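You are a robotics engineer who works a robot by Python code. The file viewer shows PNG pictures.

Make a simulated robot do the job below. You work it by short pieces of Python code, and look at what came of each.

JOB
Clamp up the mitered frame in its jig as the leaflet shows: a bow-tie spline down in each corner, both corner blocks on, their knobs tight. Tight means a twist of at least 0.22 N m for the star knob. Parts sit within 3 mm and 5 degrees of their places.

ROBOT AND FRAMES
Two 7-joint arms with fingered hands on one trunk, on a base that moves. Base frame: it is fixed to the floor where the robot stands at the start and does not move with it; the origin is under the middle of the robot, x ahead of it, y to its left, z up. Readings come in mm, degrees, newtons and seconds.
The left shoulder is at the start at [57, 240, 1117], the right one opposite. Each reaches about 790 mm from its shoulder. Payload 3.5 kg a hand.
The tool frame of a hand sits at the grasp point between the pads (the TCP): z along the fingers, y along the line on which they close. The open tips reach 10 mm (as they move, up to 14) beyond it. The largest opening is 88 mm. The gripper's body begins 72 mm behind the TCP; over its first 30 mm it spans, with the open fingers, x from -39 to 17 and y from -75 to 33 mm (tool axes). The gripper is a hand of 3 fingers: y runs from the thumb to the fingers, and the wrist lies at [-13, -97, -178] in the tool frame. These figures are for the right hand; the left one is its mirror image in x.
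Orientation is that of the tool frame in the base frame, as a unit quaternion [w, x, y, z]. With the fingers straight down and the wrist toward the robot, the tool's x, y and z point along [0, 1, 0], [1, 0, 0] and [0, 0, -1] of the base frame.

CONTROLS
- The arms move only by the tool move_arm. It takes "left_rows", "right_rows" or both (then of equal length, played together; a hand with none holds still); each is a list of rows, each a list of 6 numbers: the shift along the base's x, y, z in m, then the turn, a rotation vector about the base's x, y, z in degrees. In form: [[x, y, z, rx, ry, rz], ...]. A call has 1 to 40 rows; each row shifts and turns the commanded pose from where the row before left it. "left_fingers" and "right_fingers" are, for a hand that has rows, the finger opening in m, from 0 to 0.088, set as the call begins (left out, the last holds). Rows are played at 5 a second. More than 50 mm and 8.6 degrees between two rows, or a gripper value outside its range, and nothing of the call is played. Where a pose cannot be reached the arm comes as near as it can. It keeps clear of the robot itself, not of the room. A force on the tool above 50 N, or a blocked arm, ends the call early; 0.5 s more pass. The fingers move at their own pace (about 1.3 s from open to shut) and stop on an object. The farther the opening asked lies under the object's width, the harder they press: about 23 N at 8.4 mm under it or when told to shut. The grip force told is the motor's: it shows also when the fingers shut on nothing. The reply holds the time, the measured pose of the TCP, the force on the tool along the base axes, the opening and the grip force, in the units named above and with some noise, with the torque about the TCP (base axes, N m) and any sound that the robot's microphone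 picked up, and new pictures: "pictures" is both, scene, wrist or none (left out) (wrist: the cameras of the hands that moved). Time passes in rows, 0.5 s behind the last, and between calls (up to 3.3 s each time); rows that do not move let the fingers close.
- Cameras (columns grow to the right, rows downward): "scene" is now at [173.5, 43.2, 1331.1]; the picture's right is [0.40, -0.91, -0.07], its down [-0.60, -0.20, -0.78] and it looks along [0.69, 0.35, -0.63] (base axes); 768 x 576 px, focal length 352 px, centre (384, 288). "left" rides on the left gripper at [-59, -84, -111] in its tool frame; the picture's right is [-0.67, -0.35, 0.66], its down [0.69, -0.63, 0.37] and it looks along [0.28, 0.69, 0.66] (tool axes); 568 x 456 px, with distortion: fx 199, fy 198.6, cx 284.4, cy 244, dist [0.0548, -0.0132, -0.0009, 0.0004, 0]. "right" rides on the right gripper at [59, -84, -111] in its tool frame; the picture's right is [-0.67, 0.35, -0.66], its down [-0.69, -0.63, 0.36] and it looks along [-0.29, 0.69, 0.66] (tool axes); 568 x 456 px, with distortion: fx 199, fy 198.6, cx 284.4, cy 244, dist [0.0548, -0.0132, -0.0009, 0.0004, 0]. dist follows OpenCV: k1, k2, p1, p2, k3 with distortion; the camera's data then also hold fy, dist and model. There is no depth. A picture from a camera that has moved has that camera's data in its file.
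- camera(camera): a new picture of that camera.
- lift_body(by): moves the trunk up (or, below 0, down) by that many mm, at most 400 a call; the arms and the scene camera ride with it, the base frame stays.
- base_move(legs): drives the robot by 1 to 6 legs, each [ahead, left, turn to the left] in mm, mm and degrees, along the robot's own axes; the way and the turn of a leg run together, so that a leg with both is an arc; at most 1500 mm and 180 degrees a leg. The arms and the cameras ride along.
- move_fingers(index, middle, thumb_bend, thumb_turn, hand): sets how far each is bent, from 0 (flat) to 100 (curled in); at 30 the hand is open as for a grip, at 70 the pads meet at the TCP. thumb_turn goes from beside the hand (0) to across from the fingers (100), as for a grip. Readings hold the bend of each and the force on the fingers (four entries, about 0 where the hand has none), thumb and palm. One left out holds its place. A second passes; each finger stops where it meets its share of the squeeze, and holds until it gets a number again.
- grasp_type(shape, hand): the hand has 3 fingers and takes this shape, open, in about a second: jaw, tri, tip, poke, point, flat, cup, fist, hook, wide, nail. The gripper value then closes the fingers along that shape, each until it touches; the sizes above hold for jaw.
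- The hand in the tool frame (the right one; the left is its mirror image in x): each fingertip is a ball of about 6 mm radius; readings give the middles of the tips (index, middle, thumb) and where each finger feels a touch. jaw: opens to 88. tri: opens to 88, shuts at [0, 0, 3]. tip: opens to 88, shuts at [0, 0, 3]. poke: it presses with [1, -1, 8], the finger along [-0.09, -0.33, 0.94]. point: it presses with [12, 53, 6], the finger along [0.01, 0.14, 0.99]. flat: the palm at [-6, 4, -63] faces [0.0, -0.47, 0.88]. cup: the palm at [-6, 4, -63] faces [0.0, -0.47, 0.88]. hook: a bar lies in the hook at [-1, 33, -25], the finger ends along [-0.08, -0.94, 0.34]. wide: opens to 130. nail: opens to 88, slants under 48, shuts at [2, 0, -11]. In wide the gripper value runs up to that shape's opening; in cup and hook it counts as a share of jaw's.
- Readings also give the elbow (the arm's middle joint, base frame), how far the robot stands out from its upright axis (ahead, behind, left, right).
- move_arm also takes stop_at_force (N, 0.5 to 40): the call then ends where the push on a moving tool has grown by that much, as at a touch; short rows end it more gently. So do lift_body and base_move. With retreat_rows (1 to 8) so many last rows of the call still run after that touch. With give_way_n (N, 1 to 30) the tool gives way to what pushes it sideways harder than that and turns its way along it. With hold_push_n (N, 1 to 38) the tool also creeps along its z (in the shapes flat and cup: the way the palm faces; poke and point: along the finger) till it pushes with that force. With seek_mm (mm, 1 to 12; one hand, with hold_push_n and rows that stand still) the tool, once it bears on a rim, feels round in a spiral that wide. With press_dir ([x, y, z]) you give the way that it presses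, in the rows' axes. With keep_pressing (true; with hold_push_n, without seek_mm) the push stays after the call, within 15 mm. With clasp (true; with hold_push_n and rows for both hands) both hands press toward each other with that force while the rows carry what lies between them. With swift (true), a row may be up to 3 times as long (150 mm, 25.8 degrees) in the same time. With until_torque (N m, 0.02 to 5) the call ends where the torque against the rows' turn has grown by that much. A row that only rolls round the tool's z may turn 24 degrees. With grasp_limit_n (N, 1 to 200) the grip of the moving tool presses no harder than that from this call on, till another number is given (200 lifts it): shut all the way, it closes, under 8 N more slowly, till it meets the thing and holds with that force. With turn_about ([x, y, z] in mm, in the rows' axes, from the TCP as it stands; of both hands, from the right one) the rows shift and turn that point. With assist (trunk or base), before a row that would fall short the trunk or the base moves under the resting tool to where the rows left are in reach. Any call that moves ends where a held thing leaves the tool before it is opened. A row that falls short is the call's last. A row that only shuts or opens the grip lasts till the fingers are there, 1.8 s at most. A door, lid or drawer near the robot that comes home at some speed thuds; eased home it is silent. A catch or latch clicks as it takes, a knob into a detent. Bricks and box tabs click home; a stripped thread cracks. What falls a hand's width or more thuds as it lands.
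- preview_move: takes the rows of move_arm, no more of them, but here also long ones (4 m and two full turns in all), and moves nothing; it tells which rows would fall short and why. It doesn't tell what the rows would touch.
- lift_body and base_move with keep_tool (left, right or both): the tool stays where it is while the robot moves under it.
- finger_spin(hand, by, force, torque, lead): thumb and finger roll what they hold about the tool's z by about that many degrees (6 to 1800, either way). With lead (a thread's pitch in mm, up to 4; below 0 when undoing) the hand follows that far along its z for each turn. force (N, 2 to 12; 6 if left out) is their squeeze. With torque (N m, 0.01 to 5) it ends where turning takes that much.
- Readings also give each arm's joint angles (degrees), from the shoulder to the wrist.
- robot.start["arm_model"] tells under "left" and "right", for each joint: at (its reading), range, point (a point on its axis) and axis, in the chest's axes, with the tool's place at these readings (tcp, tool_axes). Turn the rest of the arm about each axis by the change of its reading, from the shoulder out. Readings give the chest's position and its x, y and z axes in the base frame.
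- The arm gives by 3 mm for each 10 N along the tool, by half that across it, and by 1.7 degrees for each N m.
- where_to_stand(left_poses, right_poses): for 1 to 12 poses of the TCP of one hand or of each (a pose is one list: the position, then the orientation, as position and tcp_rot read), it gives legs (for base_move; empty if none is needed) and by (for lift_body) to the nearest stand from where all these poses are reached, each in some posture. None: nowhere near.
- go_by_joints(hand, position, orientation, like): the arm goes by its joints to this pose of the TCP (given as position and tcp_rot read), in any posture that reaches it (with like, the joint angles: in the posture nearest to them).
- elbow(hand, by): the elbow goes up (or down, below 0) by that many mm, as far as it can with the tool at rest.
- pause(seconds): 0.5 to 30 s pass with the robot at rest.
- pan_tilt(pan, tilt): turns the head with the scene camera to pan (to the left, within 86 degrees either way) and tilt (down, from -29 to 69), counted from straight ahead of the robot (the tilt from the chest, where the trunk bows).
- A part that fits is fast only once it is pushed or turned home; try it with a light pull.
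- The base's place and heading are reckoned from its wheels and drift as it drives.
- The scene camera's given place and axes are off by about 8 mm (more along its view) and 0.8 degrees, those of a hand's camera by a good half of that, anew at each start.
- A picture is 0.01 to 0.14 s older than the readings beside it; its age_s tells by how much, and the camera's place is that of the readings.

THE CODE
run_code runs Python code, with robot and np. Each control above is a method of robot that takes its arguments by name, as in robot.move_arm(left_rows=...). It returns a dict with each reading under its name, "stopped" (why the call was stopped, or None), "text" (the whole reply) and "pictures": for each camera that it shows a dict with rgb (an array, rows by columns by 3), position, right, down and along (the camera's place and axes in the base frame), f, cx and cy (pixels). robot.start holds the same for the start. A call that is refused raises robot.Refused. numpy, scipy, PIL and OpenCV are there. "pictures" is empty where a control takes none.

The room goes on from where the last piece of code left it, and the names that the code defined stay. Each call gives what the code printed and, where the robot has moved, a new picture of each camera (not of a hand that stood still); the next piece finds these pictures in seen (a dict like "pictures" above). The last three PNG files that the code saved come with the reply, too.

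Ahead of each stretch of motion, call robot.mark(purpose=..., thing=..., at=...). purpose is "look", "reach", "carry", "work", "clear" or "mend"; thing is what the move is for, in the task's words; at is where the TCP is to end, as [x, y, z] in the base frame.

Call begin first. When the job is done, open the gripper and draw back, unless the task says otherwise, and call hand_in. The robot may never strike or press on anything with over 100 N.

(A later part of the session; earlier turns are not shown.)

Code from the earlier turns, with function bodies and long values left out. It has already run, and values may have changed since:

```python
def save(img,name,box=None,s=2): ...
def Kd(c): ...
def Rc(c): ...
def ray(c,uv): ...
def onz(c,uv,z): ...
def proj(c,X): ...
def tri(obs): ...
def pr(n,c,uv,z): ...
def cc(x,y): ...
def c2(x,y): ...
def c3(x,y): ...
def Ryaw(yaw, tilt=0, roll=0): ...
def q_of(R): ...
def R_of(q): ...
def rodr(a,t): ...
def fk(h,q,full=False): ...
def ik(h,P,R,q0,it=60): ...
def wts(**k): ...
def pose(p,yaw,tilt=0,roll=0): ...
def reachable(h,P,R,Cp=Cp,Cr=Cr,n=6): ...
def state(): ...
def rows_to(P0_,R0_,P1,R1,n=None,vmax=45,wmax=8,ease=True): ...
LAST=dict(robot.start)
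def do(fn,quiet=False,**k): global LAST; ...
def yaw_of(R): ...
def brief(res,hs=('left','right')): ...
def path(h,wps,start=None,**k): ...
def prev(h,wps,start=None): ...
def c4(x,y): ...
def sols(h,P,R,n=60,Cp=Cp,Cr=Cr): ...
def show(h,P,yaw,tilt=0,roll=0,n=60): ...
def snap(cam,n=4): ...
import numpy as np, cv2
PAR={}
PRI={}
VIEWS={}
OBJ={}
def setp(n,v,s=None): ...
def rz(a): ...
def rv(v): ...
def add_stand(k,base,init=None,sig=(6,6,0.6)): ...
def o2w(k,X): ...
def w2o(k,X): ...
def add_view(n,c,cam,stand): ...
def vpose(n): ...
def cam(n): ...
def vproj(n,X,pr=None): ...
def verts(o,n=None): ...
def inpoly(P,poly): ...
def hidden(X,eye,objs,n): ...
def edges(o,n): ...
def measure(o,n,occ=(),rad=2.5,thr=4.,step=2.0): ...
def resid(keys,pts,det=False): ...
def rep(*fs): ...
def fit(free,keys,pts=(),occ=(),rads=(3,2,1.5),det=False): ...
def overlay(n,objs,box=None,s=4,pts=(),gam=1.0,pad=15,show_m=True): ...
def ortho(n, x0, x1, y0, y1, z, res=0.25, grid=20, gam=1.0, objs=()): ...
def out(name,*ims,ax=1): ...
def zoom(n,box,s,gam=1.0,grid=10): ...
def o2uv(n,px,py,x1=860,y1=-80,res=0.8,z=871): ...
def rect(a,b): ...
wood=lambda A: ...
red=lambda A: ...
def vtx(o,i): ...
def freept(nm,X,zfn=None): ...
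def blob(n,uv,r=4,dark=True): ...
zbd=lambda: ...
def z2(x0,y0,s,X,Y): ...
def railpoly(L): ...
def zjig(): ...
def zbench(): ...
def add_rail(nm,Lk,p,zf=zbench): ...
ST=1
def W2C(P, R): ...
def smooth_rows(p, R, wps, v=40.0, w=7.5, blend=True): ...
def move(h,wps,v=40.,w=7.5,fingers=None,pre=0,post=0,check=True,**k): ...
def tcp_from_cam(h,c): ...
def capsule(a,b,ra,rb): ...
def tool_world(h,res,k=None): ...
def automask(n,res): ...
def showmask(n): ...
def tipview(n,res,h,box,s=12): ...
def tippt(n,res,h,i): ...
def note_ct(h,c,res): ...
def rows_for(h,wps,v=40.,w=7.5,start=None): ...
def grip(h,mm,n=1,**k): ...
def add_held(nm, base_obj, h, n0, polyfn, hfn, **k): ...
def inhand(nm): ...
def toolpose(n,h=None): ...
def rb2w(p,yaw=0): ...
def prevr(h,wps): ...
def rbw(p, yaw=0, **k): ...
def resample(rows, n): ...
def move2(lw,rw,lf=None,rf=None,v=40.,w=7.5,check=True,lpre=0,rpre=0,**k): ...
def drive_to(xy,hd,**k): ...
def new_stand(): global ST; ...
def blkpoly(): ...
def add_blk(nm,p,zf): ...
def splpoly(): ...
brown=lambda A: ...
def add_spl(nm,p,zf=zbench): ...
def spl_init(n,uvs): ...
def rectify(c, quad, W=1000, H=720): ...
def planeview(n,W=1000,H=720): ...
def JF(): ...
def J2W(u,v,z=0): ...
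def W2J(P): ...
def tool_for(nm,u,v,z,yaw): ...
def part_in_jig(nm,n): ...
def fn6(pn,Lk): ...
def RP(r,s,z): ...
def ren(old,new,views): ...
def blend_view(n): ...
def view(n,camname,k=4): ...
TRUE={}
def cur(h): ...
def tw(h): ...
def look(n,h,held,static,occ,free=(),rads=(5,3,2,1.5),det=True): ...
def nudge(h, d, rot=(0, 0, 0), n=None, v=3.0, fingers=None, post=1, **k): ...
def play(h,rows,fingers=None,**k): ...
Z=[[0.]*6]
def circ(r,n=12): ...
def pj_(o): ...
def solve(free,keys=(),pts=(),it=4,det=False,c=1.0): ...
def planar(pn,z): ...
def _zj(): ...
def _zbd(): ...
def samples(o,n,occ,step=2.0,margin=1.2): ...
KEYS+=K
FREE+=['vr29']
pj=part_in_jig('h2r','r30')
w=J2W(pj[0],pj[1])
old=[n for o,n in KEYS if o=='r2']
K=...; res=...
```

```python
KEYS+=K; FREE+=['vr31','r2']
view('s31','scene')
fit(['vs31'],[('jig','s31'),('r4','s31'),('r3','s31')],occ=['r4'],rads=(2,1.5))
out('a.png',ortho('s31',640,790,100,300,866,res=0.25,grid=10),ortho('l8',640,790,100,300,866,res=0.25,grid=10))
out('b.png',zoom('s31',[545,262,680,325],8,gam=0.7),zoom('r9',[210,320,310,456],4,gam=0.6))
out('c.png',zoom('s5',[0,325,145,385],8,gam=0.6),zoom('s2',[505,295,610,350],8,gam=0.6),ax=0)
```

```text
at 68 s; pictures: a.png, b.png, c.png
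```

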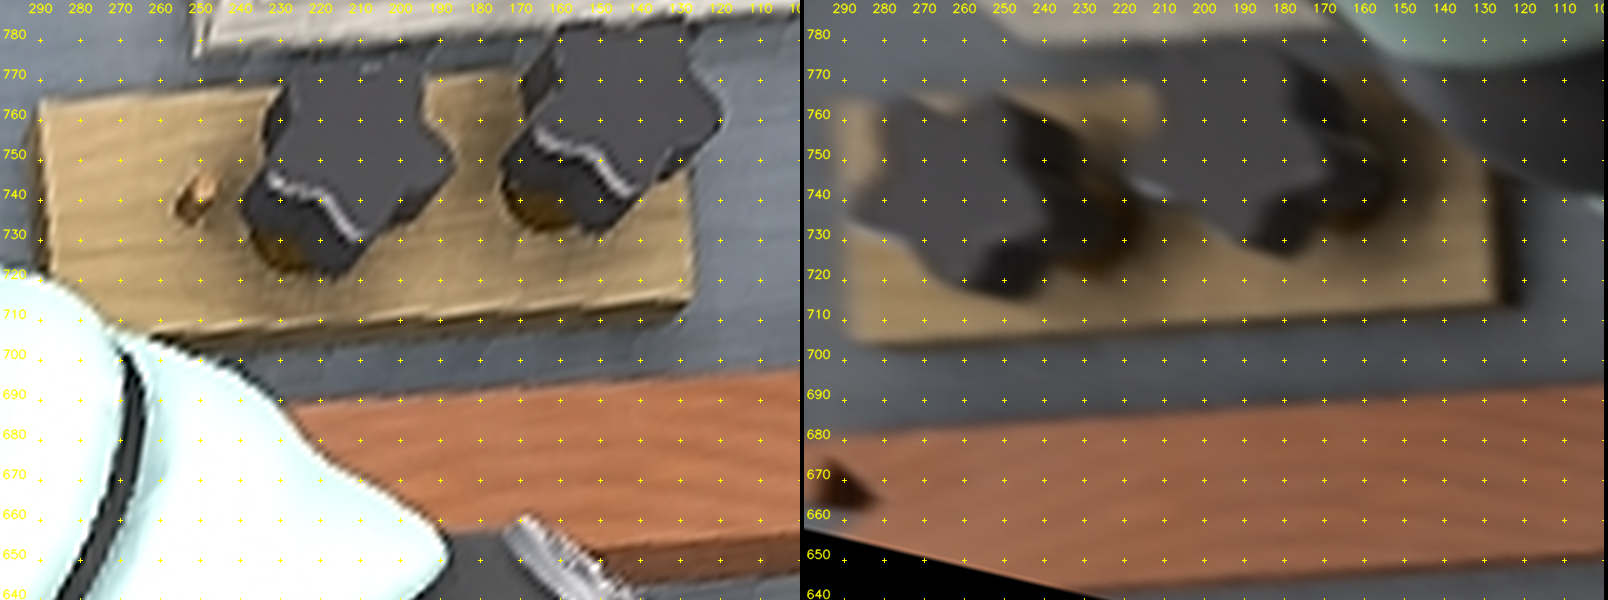

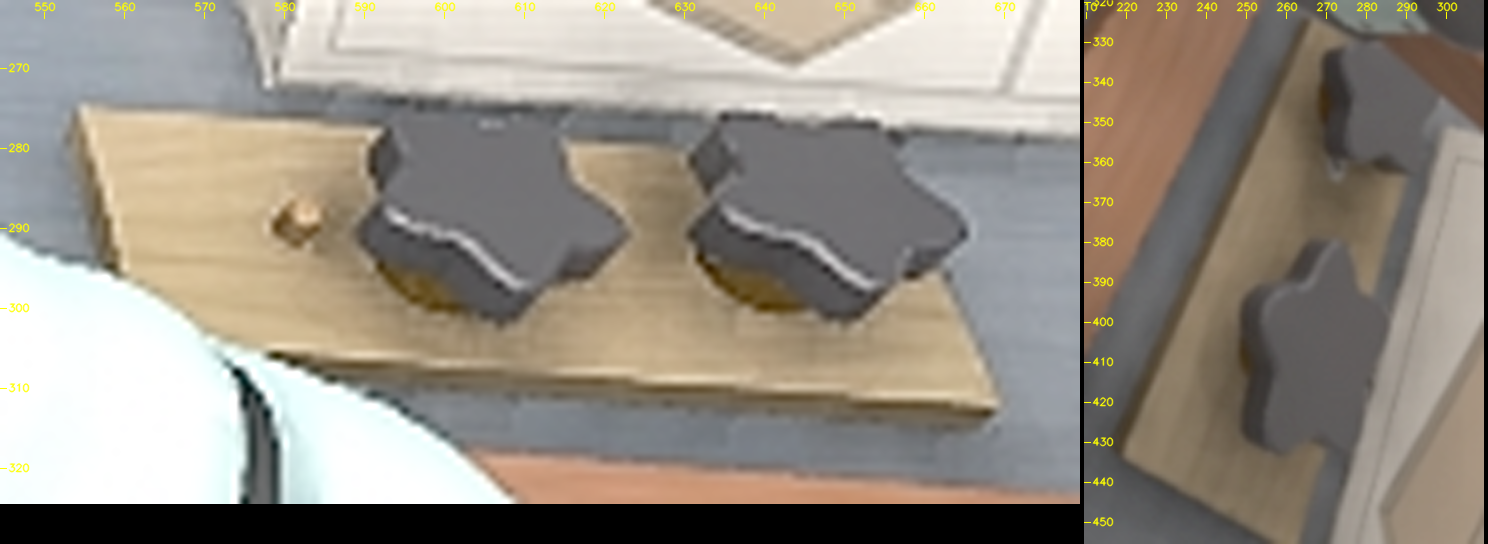

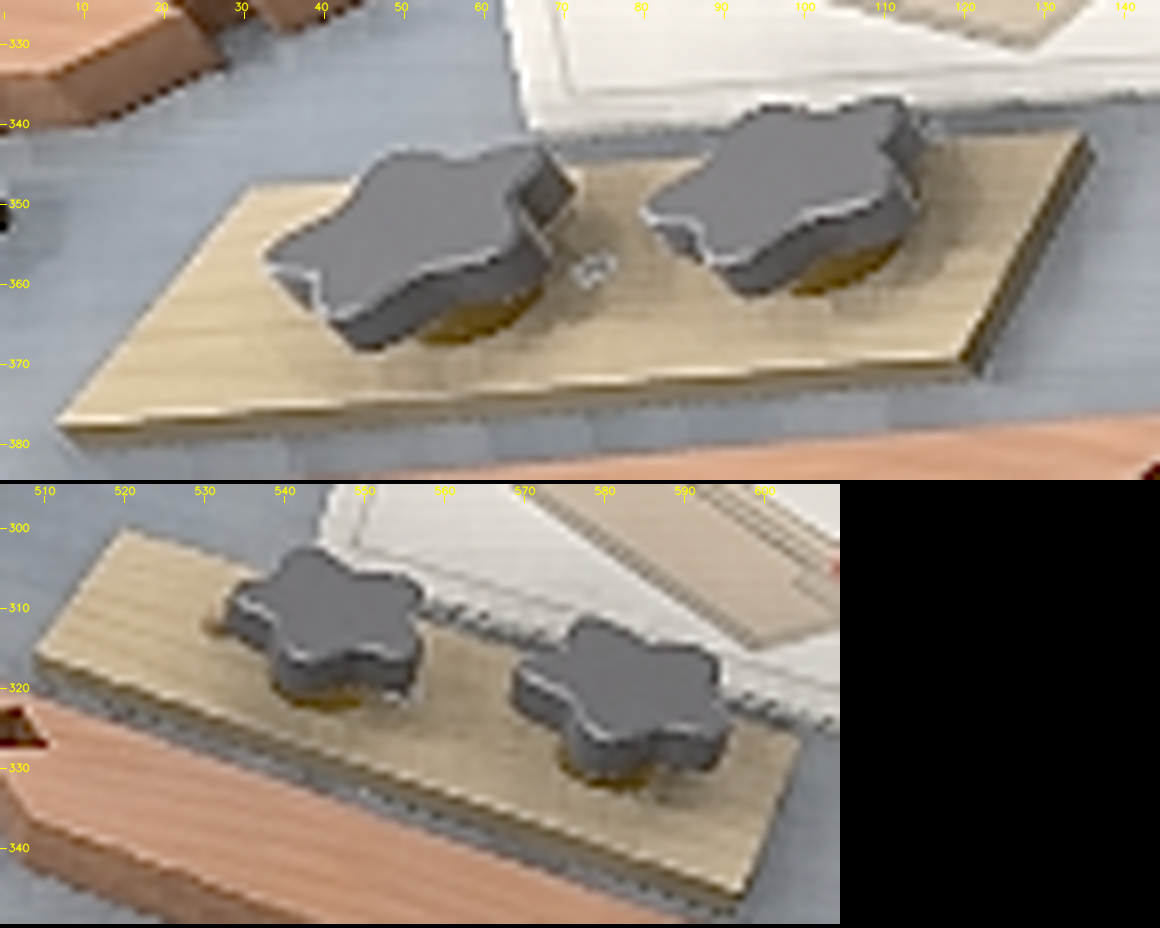

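```python
x,y,a=PAR['r3']; G=np.array([x+0.5,y,zbench()+14.5]); P,R=tw('right')
robot.mark(purpose="reach",thing="long frame rail (front)",at=list(w2o(ST,G)))
res=move('right',[(P+[0,0,22],R),(P+[0,-20,60],rz(-5)@R),(G+[-15,45,85],Ryaw(a+10)),(G+[0,0,42],Ryaw(a))],v=40,fingers=52)
view('s32','scene'); view('l32','left'); view('r32','right')
K=[('r3','r32')]+[(o,'s32') for o in ['r1','r4','r2','bL','bR','jig']]+[(o,'l32') for o in ['r1','r2','bL','jig','bA']]
fit(['vr32','vs32','vl32','r4','r1','r2'],K,occ=['r4','r1','r2','bR','bL','jig'],rads=(3,2,1.5),det=True); TRUE['right']=('r32',LAST); rep('vr32'); print(pj_('r4'),pj_('r1'),pj_('r2'))
KEYS+=K; FREE+=['vr32','vs32','vl32']
out('a.png',overlay('r32',['r3'],box=[80,60,420,420],s=2.8,gam=0.7)); out('b.png',overlay('s32',['r1','r2','r4'],s=1200))
```

```text
t 71.4 stopped None base [176.8, 478.7, 3.6] chest [201.7, 480.8, 1120.7]
  right [668.3, 178.0, 912.7] yaw 4.5 z [0.001, 0.001, -1.0] F [-1.3, -0.6, -0.1] T [0.0, -0.01, 0.02] w 51.8 g 0.0
  >> ["right joints allow a turn about the tool's z of: [60.0, -120.0]"]
   r3 r32 278 rms 0.29 med 0.14
   r1 s32 216 rms 0.36 med 0.21
   r4 s32 208 rms 0.36 med 0.22
   r2 s32 200 rms 0.37 med 0.15
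   bL s32 77 rms 0.39 med 0.18
   bR s32 83 rms 0.29 med 0.12
   jig s32 295 rms 0.25 med 0.14
   r1 l32 170 rms 0.41 med 0.17
   r2 l32 155 rms 0.56 med 0.28
   bL l32 127 rms 0.61 med 0.21
   jig l32 116 rms 0.55 med 0.15
   bA l32 84 rms 0.30 med 0.15
vr32 [-0.31, 0.26, -0.16, -0.07, 0.02, -0.04] +- [0.3, 0.26, 0.13, 0.07, 0.08, 0.04]
[0.16, -110.44, -90.1] [80.46, -1.27, -0.11] [0.57, 109.42, 90.01]
at 71 s; pictures: scene, right, a.png, b.png
```

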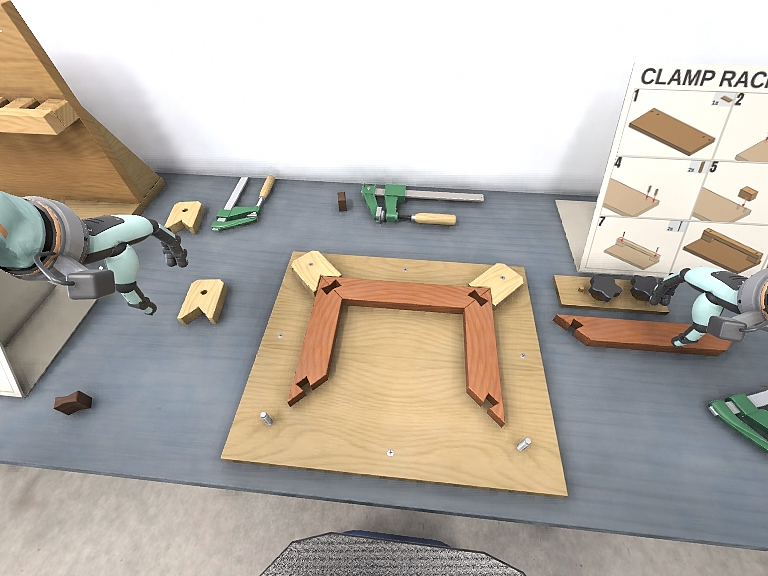

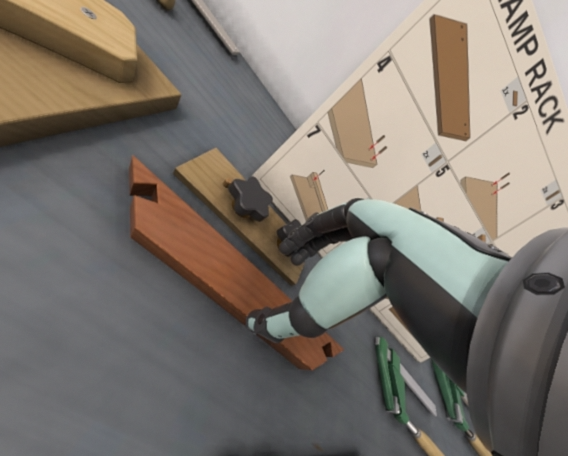

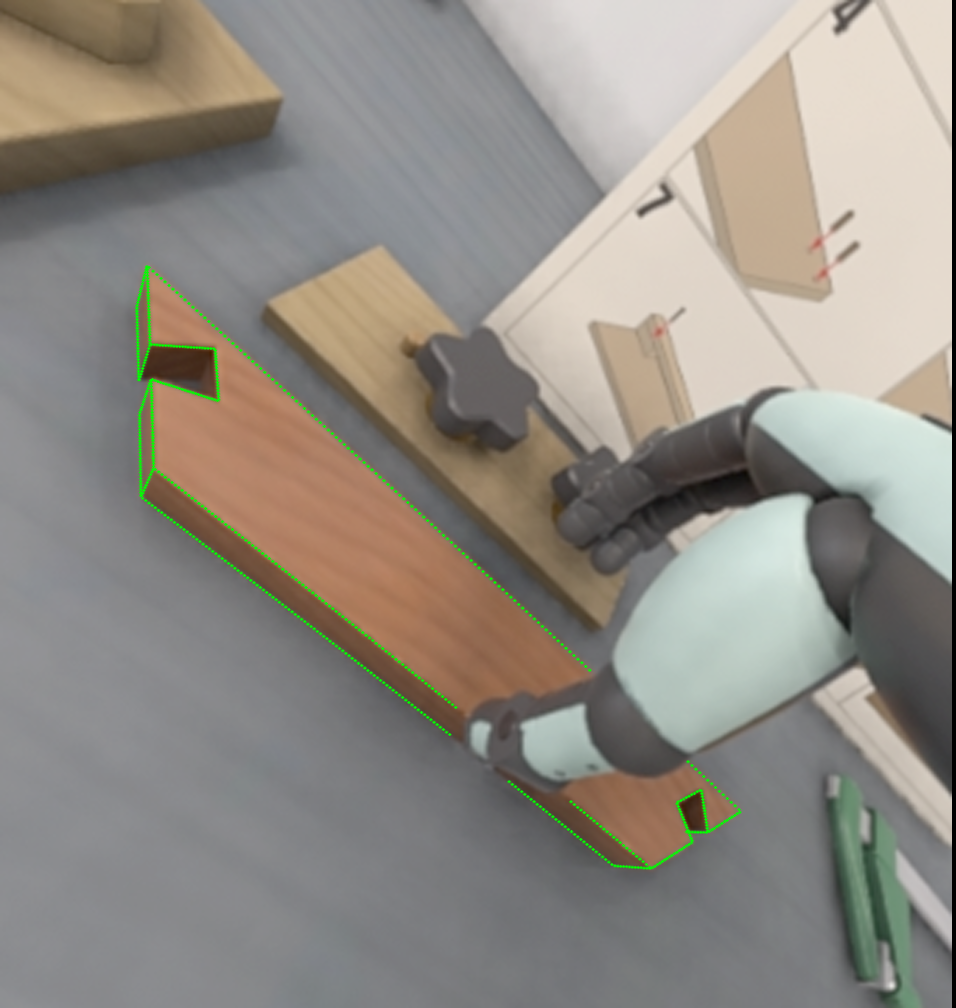

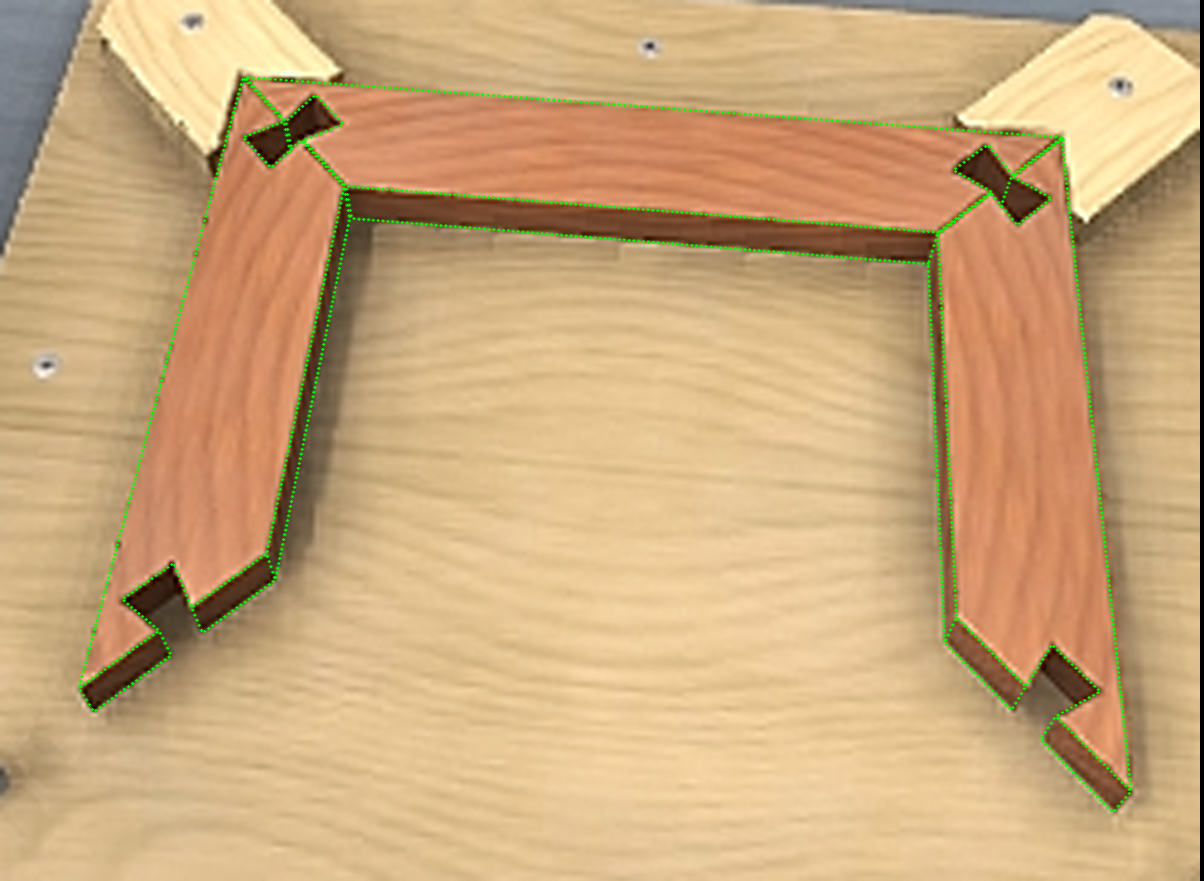

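```python
res=move('right',[(G,Ryaw(a))],v=22)
res=grip('right',31,grasp_limit_n=12); print(res.get('right_touch'))
view('r33','right')
add_held('h3r','r3','right','r33',lambda:railpoly(PAR['Ll'][0]),lambda:PAR['T'][0],wbot=0.7)
K=[(o,'r33') for o in ['h3r']]
fit(['h3r'],K,occ=['h3r'],rads=(4,3,2,1.5),det=True); rep('h3r'); print(inhand('h3r')[1])
P,R=tw('right'); Pt,Rt=tool_for('h3r',-86,-0.5,26,180)
wps=[(P+[0,0,20],R),(P+[-3,0,45],R),(P+[-25,25,80],rz(5)@R),(J2W(15,-200,85),rz(75)@R),(J2W(-35,-40,80),rz(145)@R),(Pt+[8,0,28],rz(-4)@Rt),(Pt,Rt)]
rows=rows_for('right',wps,v=26,w=7); print(len(rows)); print(robot.preview_move(right_rows=rows)['text'])
rows=rows_for('right',wps[:-1]+[tool_for('h3r',-80,-0.5,0,183)],v=26,w=7); print(robot.preview_move(right_rows=rows)['text'])
out('a.png',overlay('r33',['h3r'],box=[80,60,420,420],s=2.4,gam=0.7))
```

```text
t 72.3 stopped None base [176.8, 478.7, 3.7] chest [201.5, 480.8, 1120.8]
  right [671.2, 176.3, 873.3] yaw 4.5 z [0.003, -0.003, -1.0] F [0.9, -0.3, 0.2] T [-0.01, -0.04, 0.0] w 51.9 g 0.0
  >> ["right joints allow a turn about the tool's z of: [60.0, -140.0]"]
t 73.4 stopped None base [176.8, 478.7, 3.7] chest [201.7, 480.8, 1120.7]
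  right [671.5, 176.5, 873.4] yaw 4.5 z [0.003, -0.003, -1.0] F [0.4, -0.4, -0.6] T [-0.02, 0.0, -0.01] w 35.0 g 12.0
  >> ["right joints allow a turn about the tool's z of: [60.0, -140.0]"]
  tips [[4.9, 23.4, 3.6], [-8.6, 24.7, 2.3], [0.0, -22.9, 2.9]] [7.2, 3.8, 0.1, 0.1, 10.6, 0.1]
[[4.5, 20.6, 2.4], [-8.9, 21.5, 3.3], [0.5, -19.3, 2.5]]
   h3r r33 154 rms 0.63 med 0.32
h3r [1.34, -1.57, 2.53, 1.92, -4.93, 1.96] +- [0.24, 0.25, 0.22, 0.2, 0.47, 0.17]
[-1.5 -0.4 12.1]
30
every row is in reach
right fingertips at the last pose, as now bent (base frame): [[477.0, 517.0, 909.0], [475.0, 531.0, 910.0], [523.0, 523.0, 913.0]]
every row is in reach
right fingertips at the last pose, as now bent (base frame): [[484.0, 516.0, 883.0], [482.0, 530.0, 884.0], [530.0, 525.0, 887.0]]
at 73 s; pictures: scene, right, a.png
```

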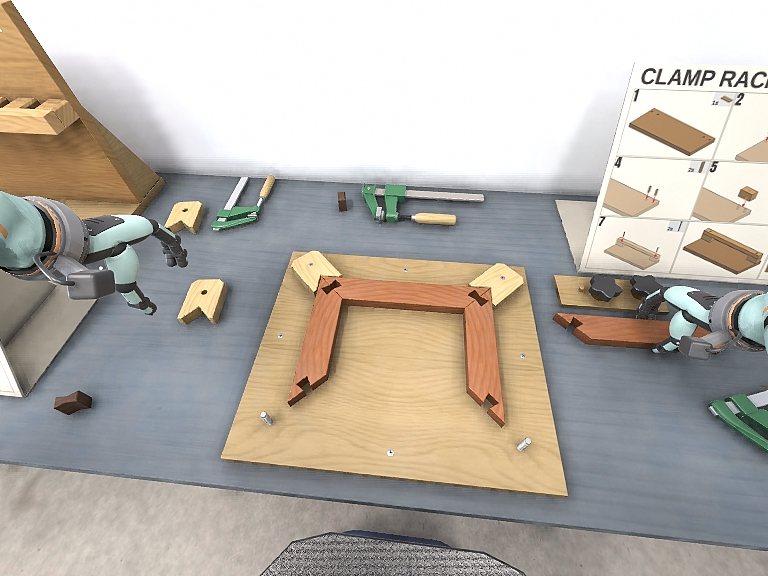

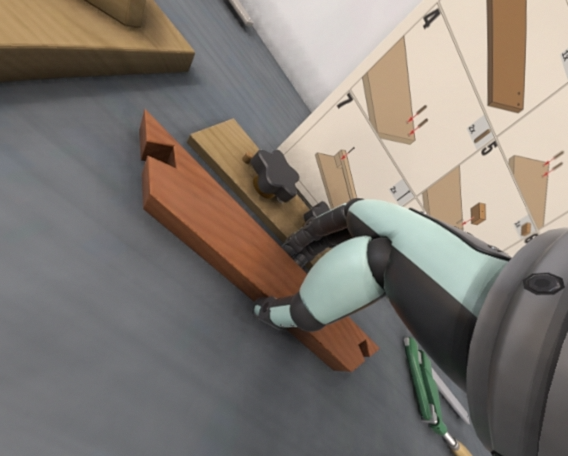

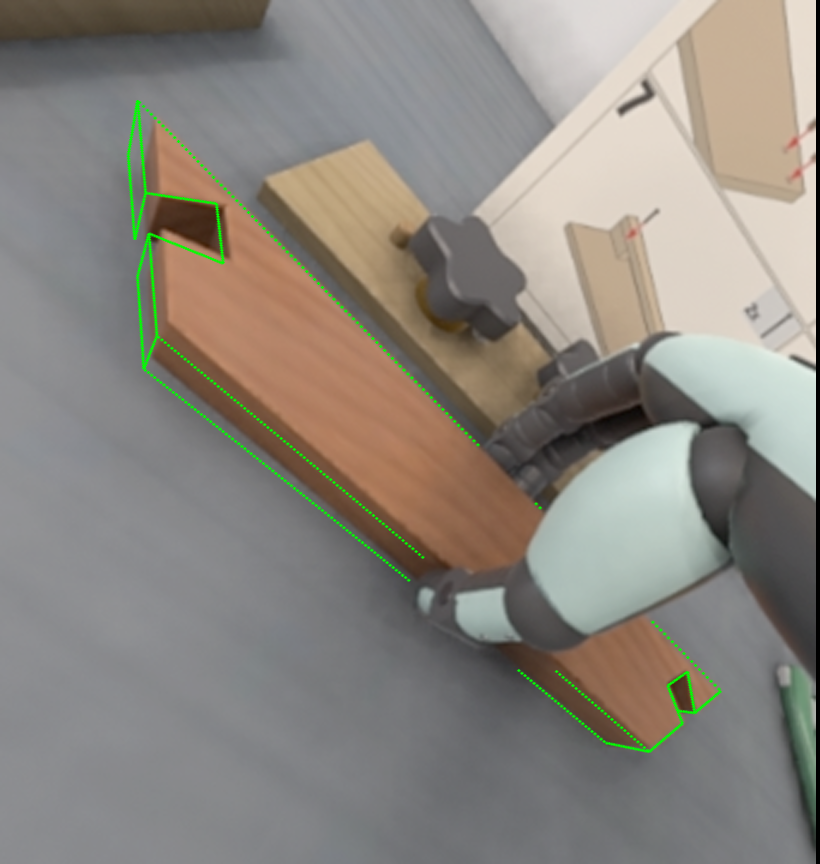

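```python
def refit_held(nm,n,occ=(),starts=None):
    best=None; base=PAR[nm].copy(); pri=PRI[nm]
    for s in starts or [base*0+[dx,dy,0,0,0,dz] for dx in (-3,0,3) for dy in (0,) for dz in (-1.5,0,1.5)]+[base]:
        PAR[nm]=np.array(s,float); fit([nm],[(nm,n)],occ=list(occ)+[nm],rads=(4,2.5,1.5)); r=resid([(nm,n)],()); sc=(1/(1+(r*2)**2)).sum()
        if best is None or sc>best[0]: best=(sc,PAR[nm].copy())
    PAR[nm]=best[1]; fit([nm],[(nm,n)],occ=list(occ)+[nm],rads=(1.5,),det=True); rep(nm)
refit_held('h3r','r33'); print(inhand('h3r')[1])
out('b.png',overlay('r33',['h3r'],box=[80,60,420,420],s=2,gam=0.7))
r_=resid([('h3r','r33')],())
if len(r_)>220:
    P,R=tw('right'); Pt,Rt=tool_for('h3r',-86,-0.5,26,180)
    wps=[(P+[0,0,20],R),(P+[-3,0,45],R),(P+[-25,25,80],rz(5)@R),(J2W(15,-200,85),rz(75)@R),(J2W(-35,-40,80),rz(145)@R),(Pt+[8,0,28],rz(-4)@Rt),(Pt,Rt)]
    robot.mark(purpose="carry",thing="long frame rail (front)",at=list(w2o(ST,tool_for('h3r',-80,0,1,180)[0])))
    res=move('right',wps,v=26,w=7,post=1); print(res['right_finger forces'],res['right_joint angles'])
    view('r34','right'); view('s34','scene')
    if res['stopped'] is None: refit_held('h3r','r34',starts=[PAR['h3r']+[0,0,0,p,0,dz] for p in (-1,1) for dz in (-1,0,1)])
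    out('a.png',overlay('r34',['h3r','r2','r4','jig'],box=[0,0,568,456],s=2,gam=0.8))
```

```text
h3r r33 300 rms 0.25 med 0.13
h3r [3.03, -0.47, 0.74, 0.2, -0.26, 0.13] +- [0.09, 0.1, 0.1, 0.08, 0.17, 0.06]
[-0.4  1.3 13.9]
t 80.7 stopped None base [176.8, 478.7, 3.7] chest [203.0, 482.6, 1121.1]
  right [503.7, 524.6, 915.9] yaw -176.2 z [-0.003, 0.006, -1.0] F [-0.7, -0.4, -1.3] T [-0.01, 0.0, 0.0] w 34.6 g 10.4
  >> ["right joints allow a turn about the tool's z of: [170.0, -10.0]"]
[6.7, 3.1, 0.0, 0.1, 9.7, 0.0] [78.4, 20.0, -56.9, 96.3, 157.9, -132.7, -36.3]
   h3r r34 292 rms 0.40 med 0.24
h3r [2.15, -0.29, 0.87, 1.14, 0.61, 0.2] +- [0.11, 0.12, 0.11, 0.09, 0.18, 0.07]
at 81 s; pictures: scene, right, b.png, a.png
```

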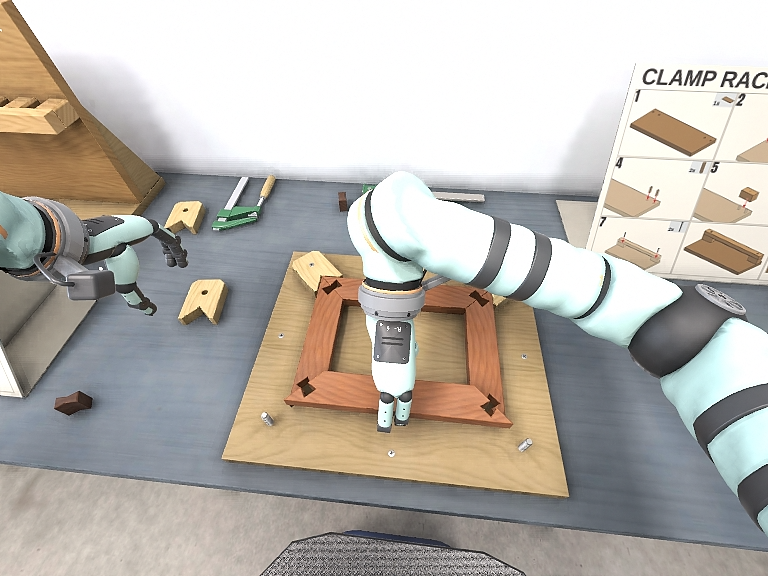

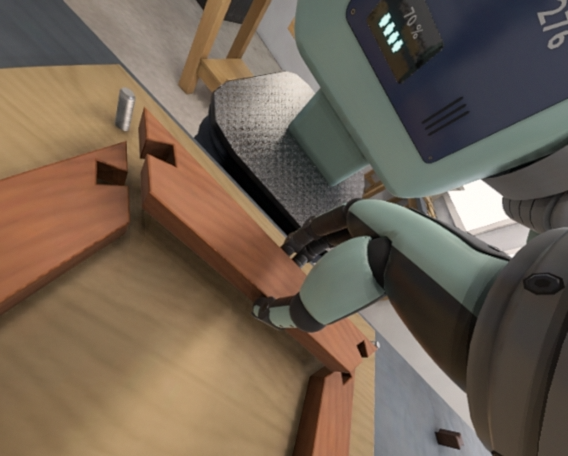

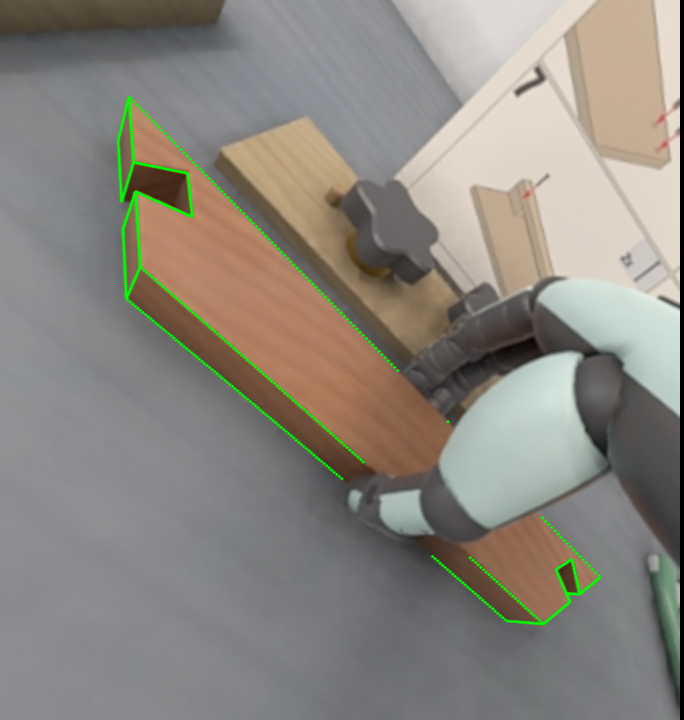

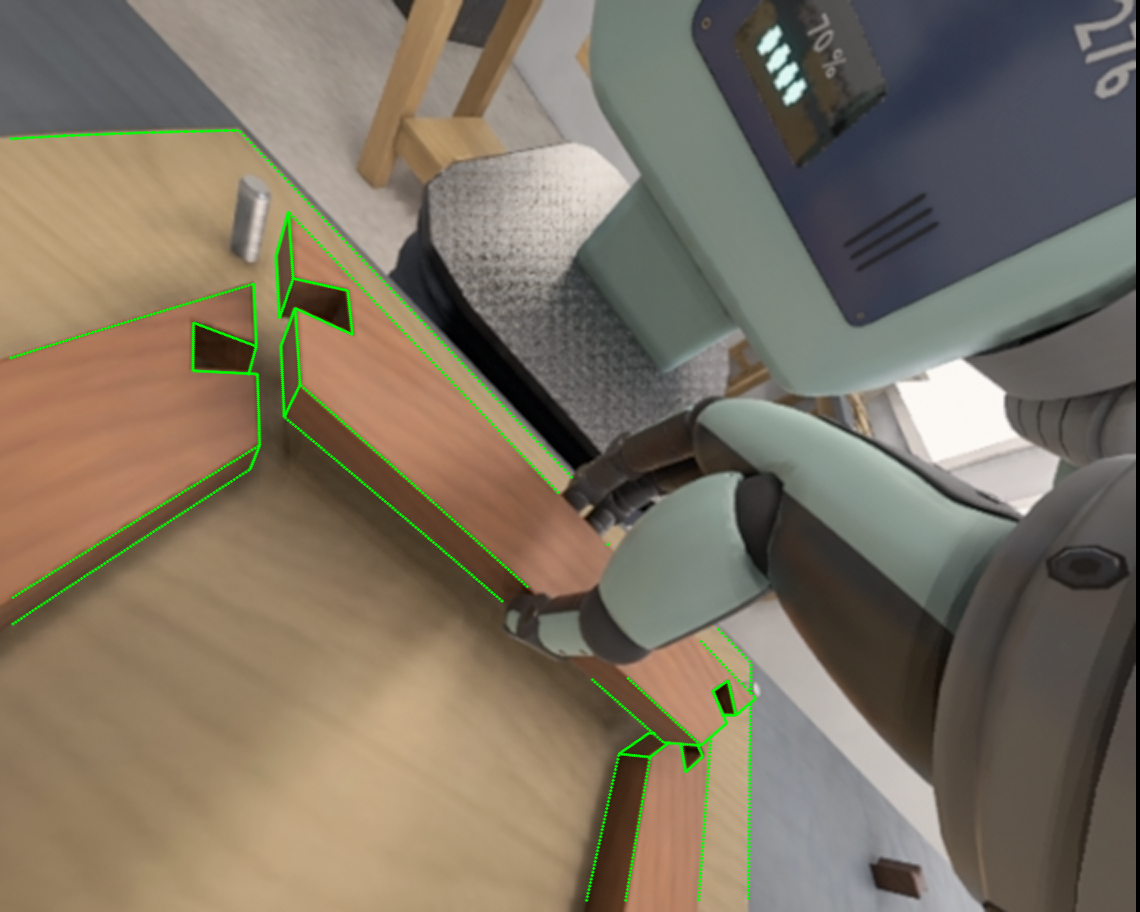

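```python
OCC=['r1','r2','r4','bL','bR','jig']
K=[(o,'r34') for o in ['r2','r4','jig','sA']]
fit(['vr34','h3r'],K+[('h3r','r34')],occ=OCC+['h3r'],rads=(3,2,1.5),det=True); TRUE['right']=('r34',LAST); rep('vr34'); print(np.round(part_in_jig('h3r','r34'),2).tolist())
KEYS+=K; FREE+=['vr34']
def tipJ(o,i): return W2J(verts(o)[i])[:2]
print('side tips',tipJ('r2',0),tipJ('r4',11))
res=move('right',[tool_for('h3r',-86,-0.5,14,180),tool_for('h3r',-84,-0.5,0.8,180)],v=8,w=1.2,post=3); print(res['right_finger forces'],res.get('right_mean force'))
K=look('r35','right',['h3r'],['r2','r4','jig','sA'],OCC+['h3r'])
out('a.png',overlay('r35',['h3r','r4'],box=[70,80,200,230],s=5,gam=0.8),overlay('r35',['h3r','r2'],box=[290,300,400,410],s=6,gam=0.8))
```

```text
r2 r34 78 rms 0.37 med 0.24
   r4 r34 174 rms 0.53 med 0.27
   jig r34 98 rms 0.26 med 0.15
   sA r34 46 rms 0.36 med 0.22
   h3r r34 293 rms 0.41 med 0.25
vr34 [-0.2, 0.4, -0.04, -0.09, 0.05, 0.06] +- [0.13, 0.11, 0.07, 0.03, 0.04, 0.02]
[-85.13, -0.37, 25.3, 179.53, 0.56, 0.95]
side tips [-99.3 129.3] [ -99.8 -130.2]
t 82.4 stopped None base [176.8, 478.7, 3.7] chest [202.7, 482.6, 1121.1]
  right [504.8, 523.8, 891.4] yaw -175.9 z [-0.016, 0.018, -1.0] F [-0.8, -0.2, 0.0] T [0.05, -0.03, 0.0] w 34.5 g 10.8
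  >> ["right joints allow a turn about the tool's z of: [160.0, -170.0]"]
[6.9, 3.7, 0.0, 0.1, 10.4, 0.0] [-0.15, -0.14, 1.1]
   r2 r35 104 rms 0.37 med 0.23
   r4 r35 194 rms 0.47 med 0.27
   jig r35 108 rms 0.32 med 0.20
   sA r35 21 rms 0.29 med 0.15
   h3r r35 263 rms 0.42 med 0.23
vr35 [-0.61, 0.32, -0.5, -0.07, 0.01, 0.05] +- [0.11, 0.08, 0.05, 0.03, 0.04, 0.02]
h3r [2.3, -0.63, 1.0, 1.21, 0.84, 1.05] +- [0.12, 0.12, 0.12, 0.1, 0.21, 0.09]
h3r in jig [-84.0, -1.21, 1.1, -179.27, 0.16, 0.28]
at 82 s; pictures: scene, right, a.png
```

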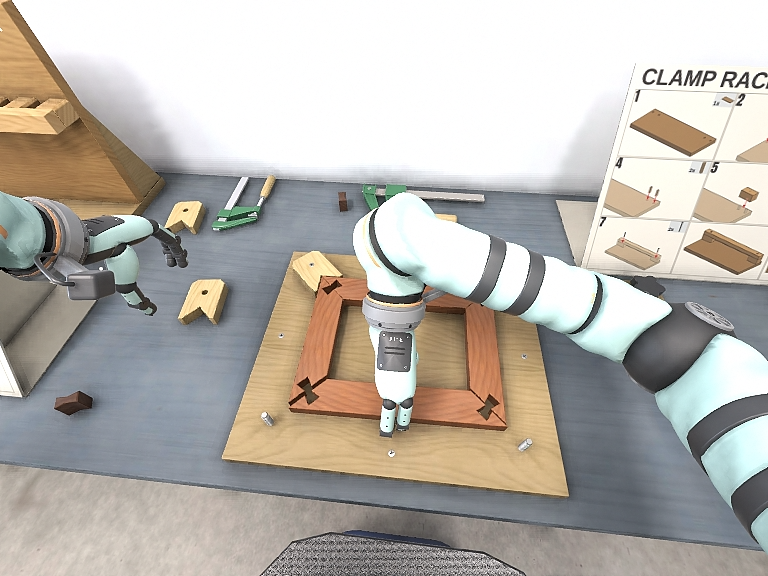

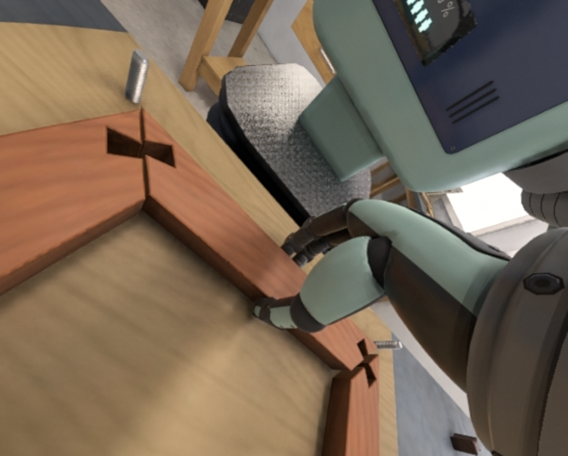

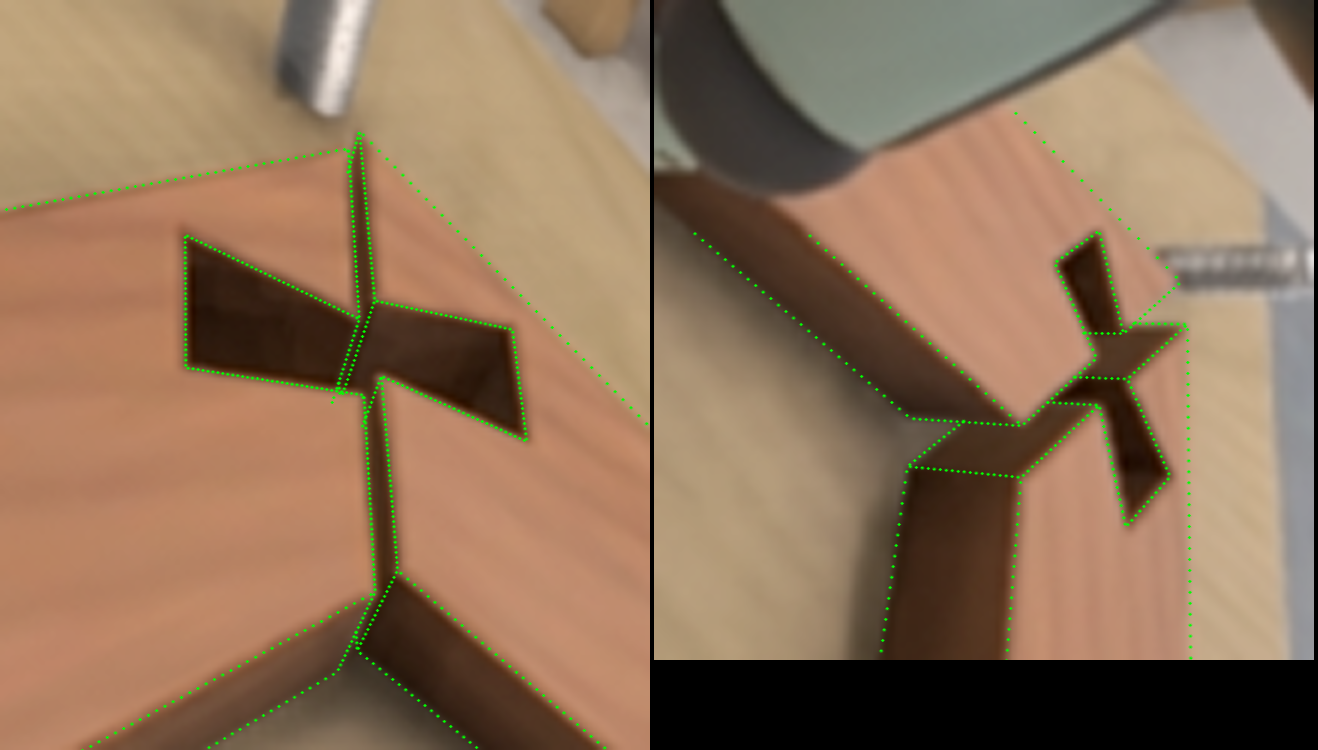

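```python
KEYS+=K; FREE+=['vr35']
res=play('right',nudge('right',[2.0,0.8,0.1],[0,0,-0.9],n=2)+nudge('right',[2.2,0,-0.3],n=2)+Z*3)
def corners(n,names,extra=()):
    # shear and gap of the two half pockets at each miter (mm)
    o={k:verts(k,n) for k in names}; res={}
    for nm,(a,b) in dict(FL=('r1','r2'),NL=('r2',names[3]),NR=(names[3],'r4'),FR=('r4','r1')).items():
        A=o[a]; B=o[b]
        ca=(A[1]+A[4])/2; cb=(B[10]+B[7])/2; m=(A[5]-A[0]); m/=np.linalg.norm(m); nrm=np.cross([0,0,1],m)
        d=cb-ca; ang=np.degrees(np.arcsin(np.cross(m,(B[6]-B[11])/np.linalg.norm(B[6]-B[11]))[2]))
        res[nm]=dict(shear=round(float(d@m),2),gap=round(float(-d@nrm),2),ang=round(float(ang),2),c=W2J((ca+cb)/2).round(2).tolist())
    for k,v in res.items(): print(k,v)
    return res
K=look('r36','right',['h3r'],['r2','r4','jig','sA'],OCC+['h3r'])
corners('r36',['r1','r2','r4','h3r'])
out('a.png',zoom('r36',[70,80,200,230],5,gam=0.8,grid=0),zoom('r36',[290,300,400,410],6,gam=0.8,grid=0))
```

```text
t 83.9 stopped None base [176.8, 478.7, 3.7] chest [202.6, 482.6, 1121.1]
  right [507.9, 524.1, 890.4] yaw -176.5 z [-0.015, 0.017, -1.0] F [-1.1, -0.4, 1.9] T [0.03, -0.01, 0.01] w 35.3 g 10.8
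  >> ["right joints allow a turn about the tool's z of: [160.0, -170.0]"]
  ff [7.2, 3.6, 0.0, 0.1, 10.0, 0.0] mean [-0.71, -0.1, 1.31]
   r2 r36 96 rms 0.45 med 0.24
   r4 r36 160 rms 0.40 med 0.25
   jig r36 105 rms 0.27 med 0.17
   sA r36 27 rms 0.26 med 0.19
   h3r r36 241 rms 0.36 med 0.21
vr36 [0.04, 0.97, -0.81, -0.02, 0.06, -0.01] +- [0.12, 0.08, 0.06, 0.03, 0.04, 0.02]
h3r [2.2, -0.02, 1.26, 1.11, 0.92, 0.9] +- [0.15, 0.14, 0.14, 0.11, 0.22, 0.1]
h3r in jig [-79.67, -0.91, 1.33, -179.93, 0.22, 0.25]
FL {'shear': -0.38, 'gap': 0.55, 'ang': 0.12, 'c': [80.55, 109.05, 18.21]}
NL {'shear': -0.19, 'gap': 0.46, 'ang': 0.05, 'c': [-79.58, 109.25, 18.12]}
NR {'shear': 0.26, 'gap': -0.55, 'ang': -0.16, 'c': [-79.66, -110.54, 18.6]}
FR {'shear': -0.59, 'gap': -0.44, 'ang': -0.01, 'c': [80.13, -110.89, 18.21]}
at 84 s; pictures: scene, right, a.png
```

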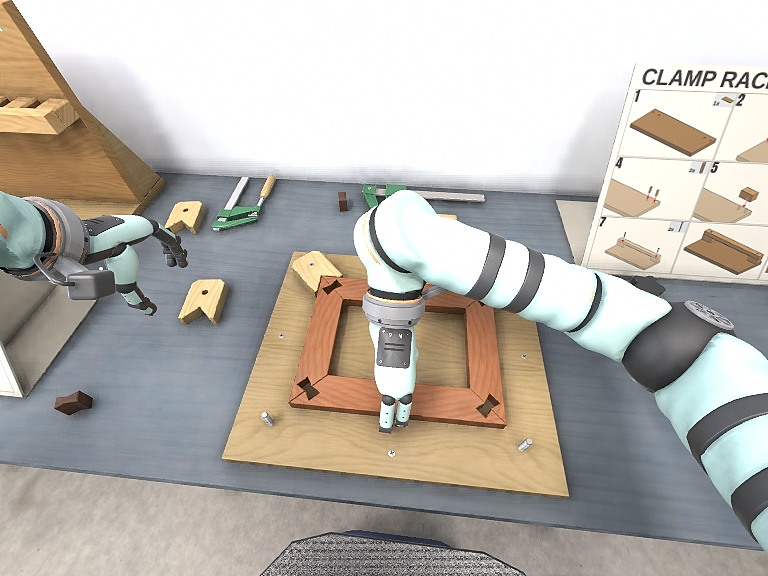

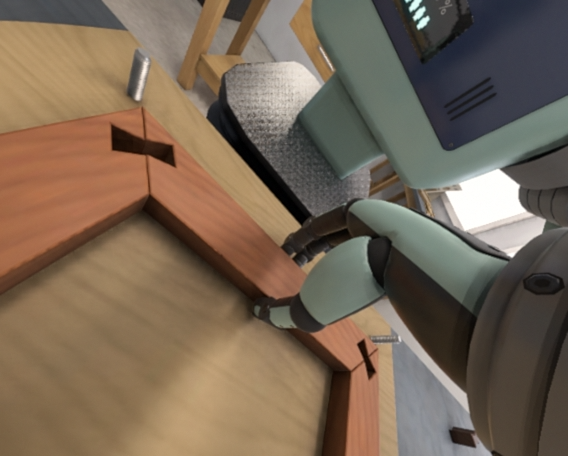

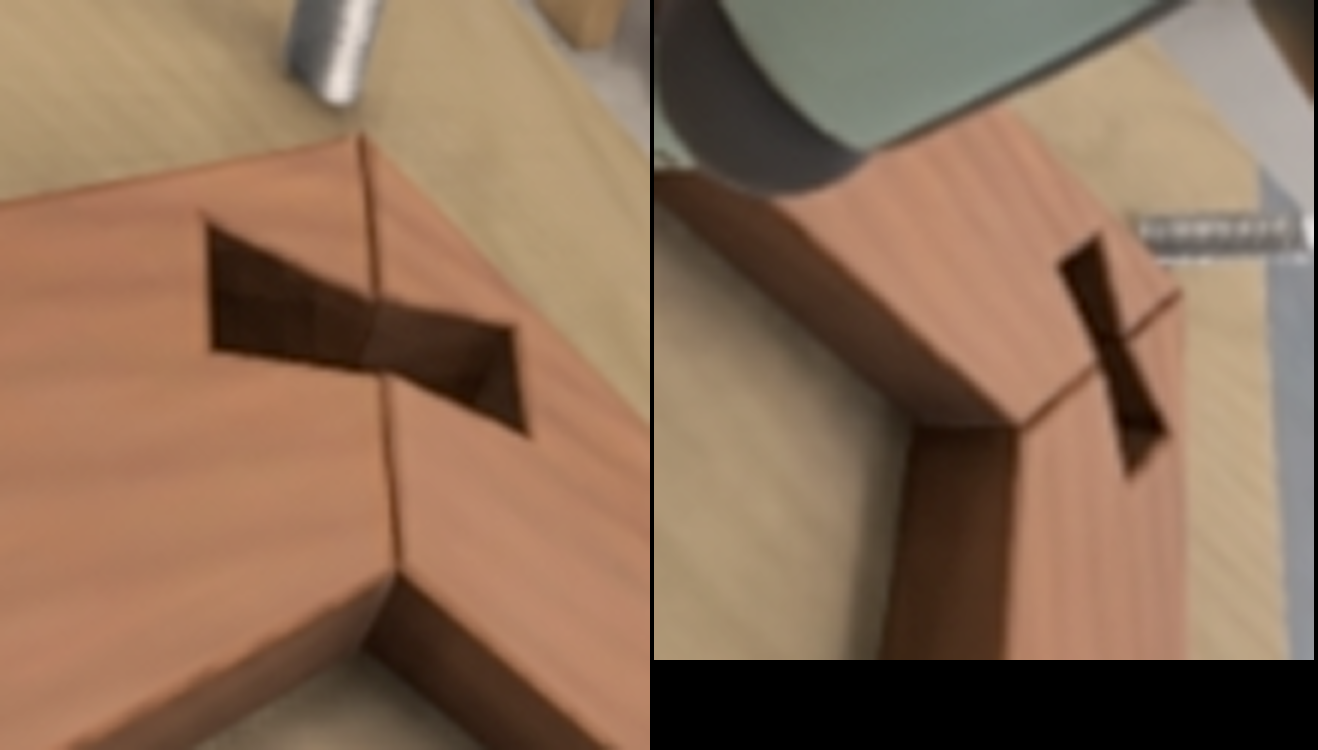

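```python
KEYS+=K; FREE+=['vr36']
pj=part_in_jig('h3r','r36'); w=J2W(pj[0],pj[1])
ren('r3','r3o',[n for o,n in KEYS if o=='r3']); add_rail('r3o','Ll',PAR['r3'].copy()); FREE.append('r3o'); add_rail('r3','Ll',[w[0],w[1],PAR['jig'][2]+pj[3]],zjig)
robot.mark(purpose="clear",thing="long frame rail (front)",at=list(w2o(ST,rbw([430,-300,1000])[0])))
res=play('right',nudge('right',[0,0,-0.5],n=1)+Z+Z,fingers=54)
def edges(o,n):
    N=len(OBJ[o]['fn'](n)[0]); sk=OBJ[o].get('skip',()) if n not in OBJ[o].get('noskip',()) else ()
    e=[(i,(i+1)%N) for i in range(N) if i not in sk]
    if OBJ[o].get('bot',True): e+=[(N+i,N+(i+1)%N) for i in range(N) if i not in OBJ[o].get('nobot',()) and i not in sk]
    if OBJ[o].get('vert',True): e+=[(i,N+i) for i in range(N) if i not in OBJ[o].get('novert',())]
    return e
RAILS=['r1','r2','r3','r4']
for o in RAILS: OBJ[o].update(skip=(0,4,6,10),novert=tuple(range(12)))
OCC=RAILS+['bL','bR','jig']
view('r37','right'); K=[(o,'r37') for o in ['r2','r3','r4','jig','sA']]
fit(['vr37','r3'],K,occ=OCC,rads=(2,1.5),det=True); TRUE['right']=('r37',LAST); print(pj_('r3')); K37=K
rep('sA')
x,y,a=PAR['sA']; ya=a+90; Rg=Ryaw(ya); GA=np.array([x,y,zbench()+PAR['gz'][0]+PAR['splH'][0]-3.0])-Rg[:,0]*1.5
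P,R=tw('right'); Pl,Rl=tw('left')
robot.mark(purpose="reach",thing="bow-tie spline",at=list(w2o(ST,GA)))
res=move2([(GA+[15,-20,75],Ryaw(ya-5)),(GA+[0,0,35],Rg)],[(P+[0,0,25],R),(P+[12,-20,75],rz(-6)@R),(J2W(-10,-150,110),rz(-50)@R),rbw([430,-300,1000],80)],lf=30,v=36,lpre=4)
if res:
    print(res['left_elbow'],res['left_fingertips'])
    view('l38','left'); view('r38','right'); view('s38','scene')
    out('a.png',overlay('l38',['sA','jig'],box=[220,220,400,400],s=5,gam=0.7)); out('b.png',overlay('s38',RAILS,s=1200))
```

```text
t 85.7 stopped None base [176.8, 478.7, 3.7] chest [202.9, 482.6, 1121.1]
  right [508.0, 524.0, 890.1] yaw -176.5 z [-0.015, 0.017, -1.0] F [-0.5, 0.3, -0.3] T [0.01, 0.02, 0.0] w 53.5 g 0.1
  >> ["right joints allow a turn about the tool's z of: [160.0, -170.0]"]
  ff [0.0, 0.0, 0.0, 0.0, 0.0, 0.0] mean [0.06, 0.11, 0.1]
   r2 r37 74 rms 0.30 med 0.22
   r3 r37 191 rms 0.29 med 0.20
   r4 r37 145 rms 0.38 med 0.23
   jig r37 106 rms 0.32 med 0.21
   sA r37 27 rms 0.25 med 0.11
[-80.12, -0.98, -180.17]
sA [441.45, 925.2, -60.2] +- [0.97, 0.57, 0.82]
NOT MOVED: left hand would fall short: row 10, 11, 12, 14 (row 10: joint 1, 4 at its end (1 is at the shoulder); short by 10.0 mm and 1.0 degrees; the last pose is in reach with the trunk moved by 50.0 mm; with assist the robot looks for a place from which the rows are in reach)
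left fingertips at the last pose, as now bent (base frame): [[471.0, 940.0, 912.0], [464.0, 952.0, 912.0], [409.0, 911.0, 914.0]]
right fingertips at the last pose, as now bent (base frame): [[624.0, 241.0, 997.0], [638.0, 239.0, 997.0], [622.0, 174.0, 997.0]]
at 86 s; pictures: scene, right
```

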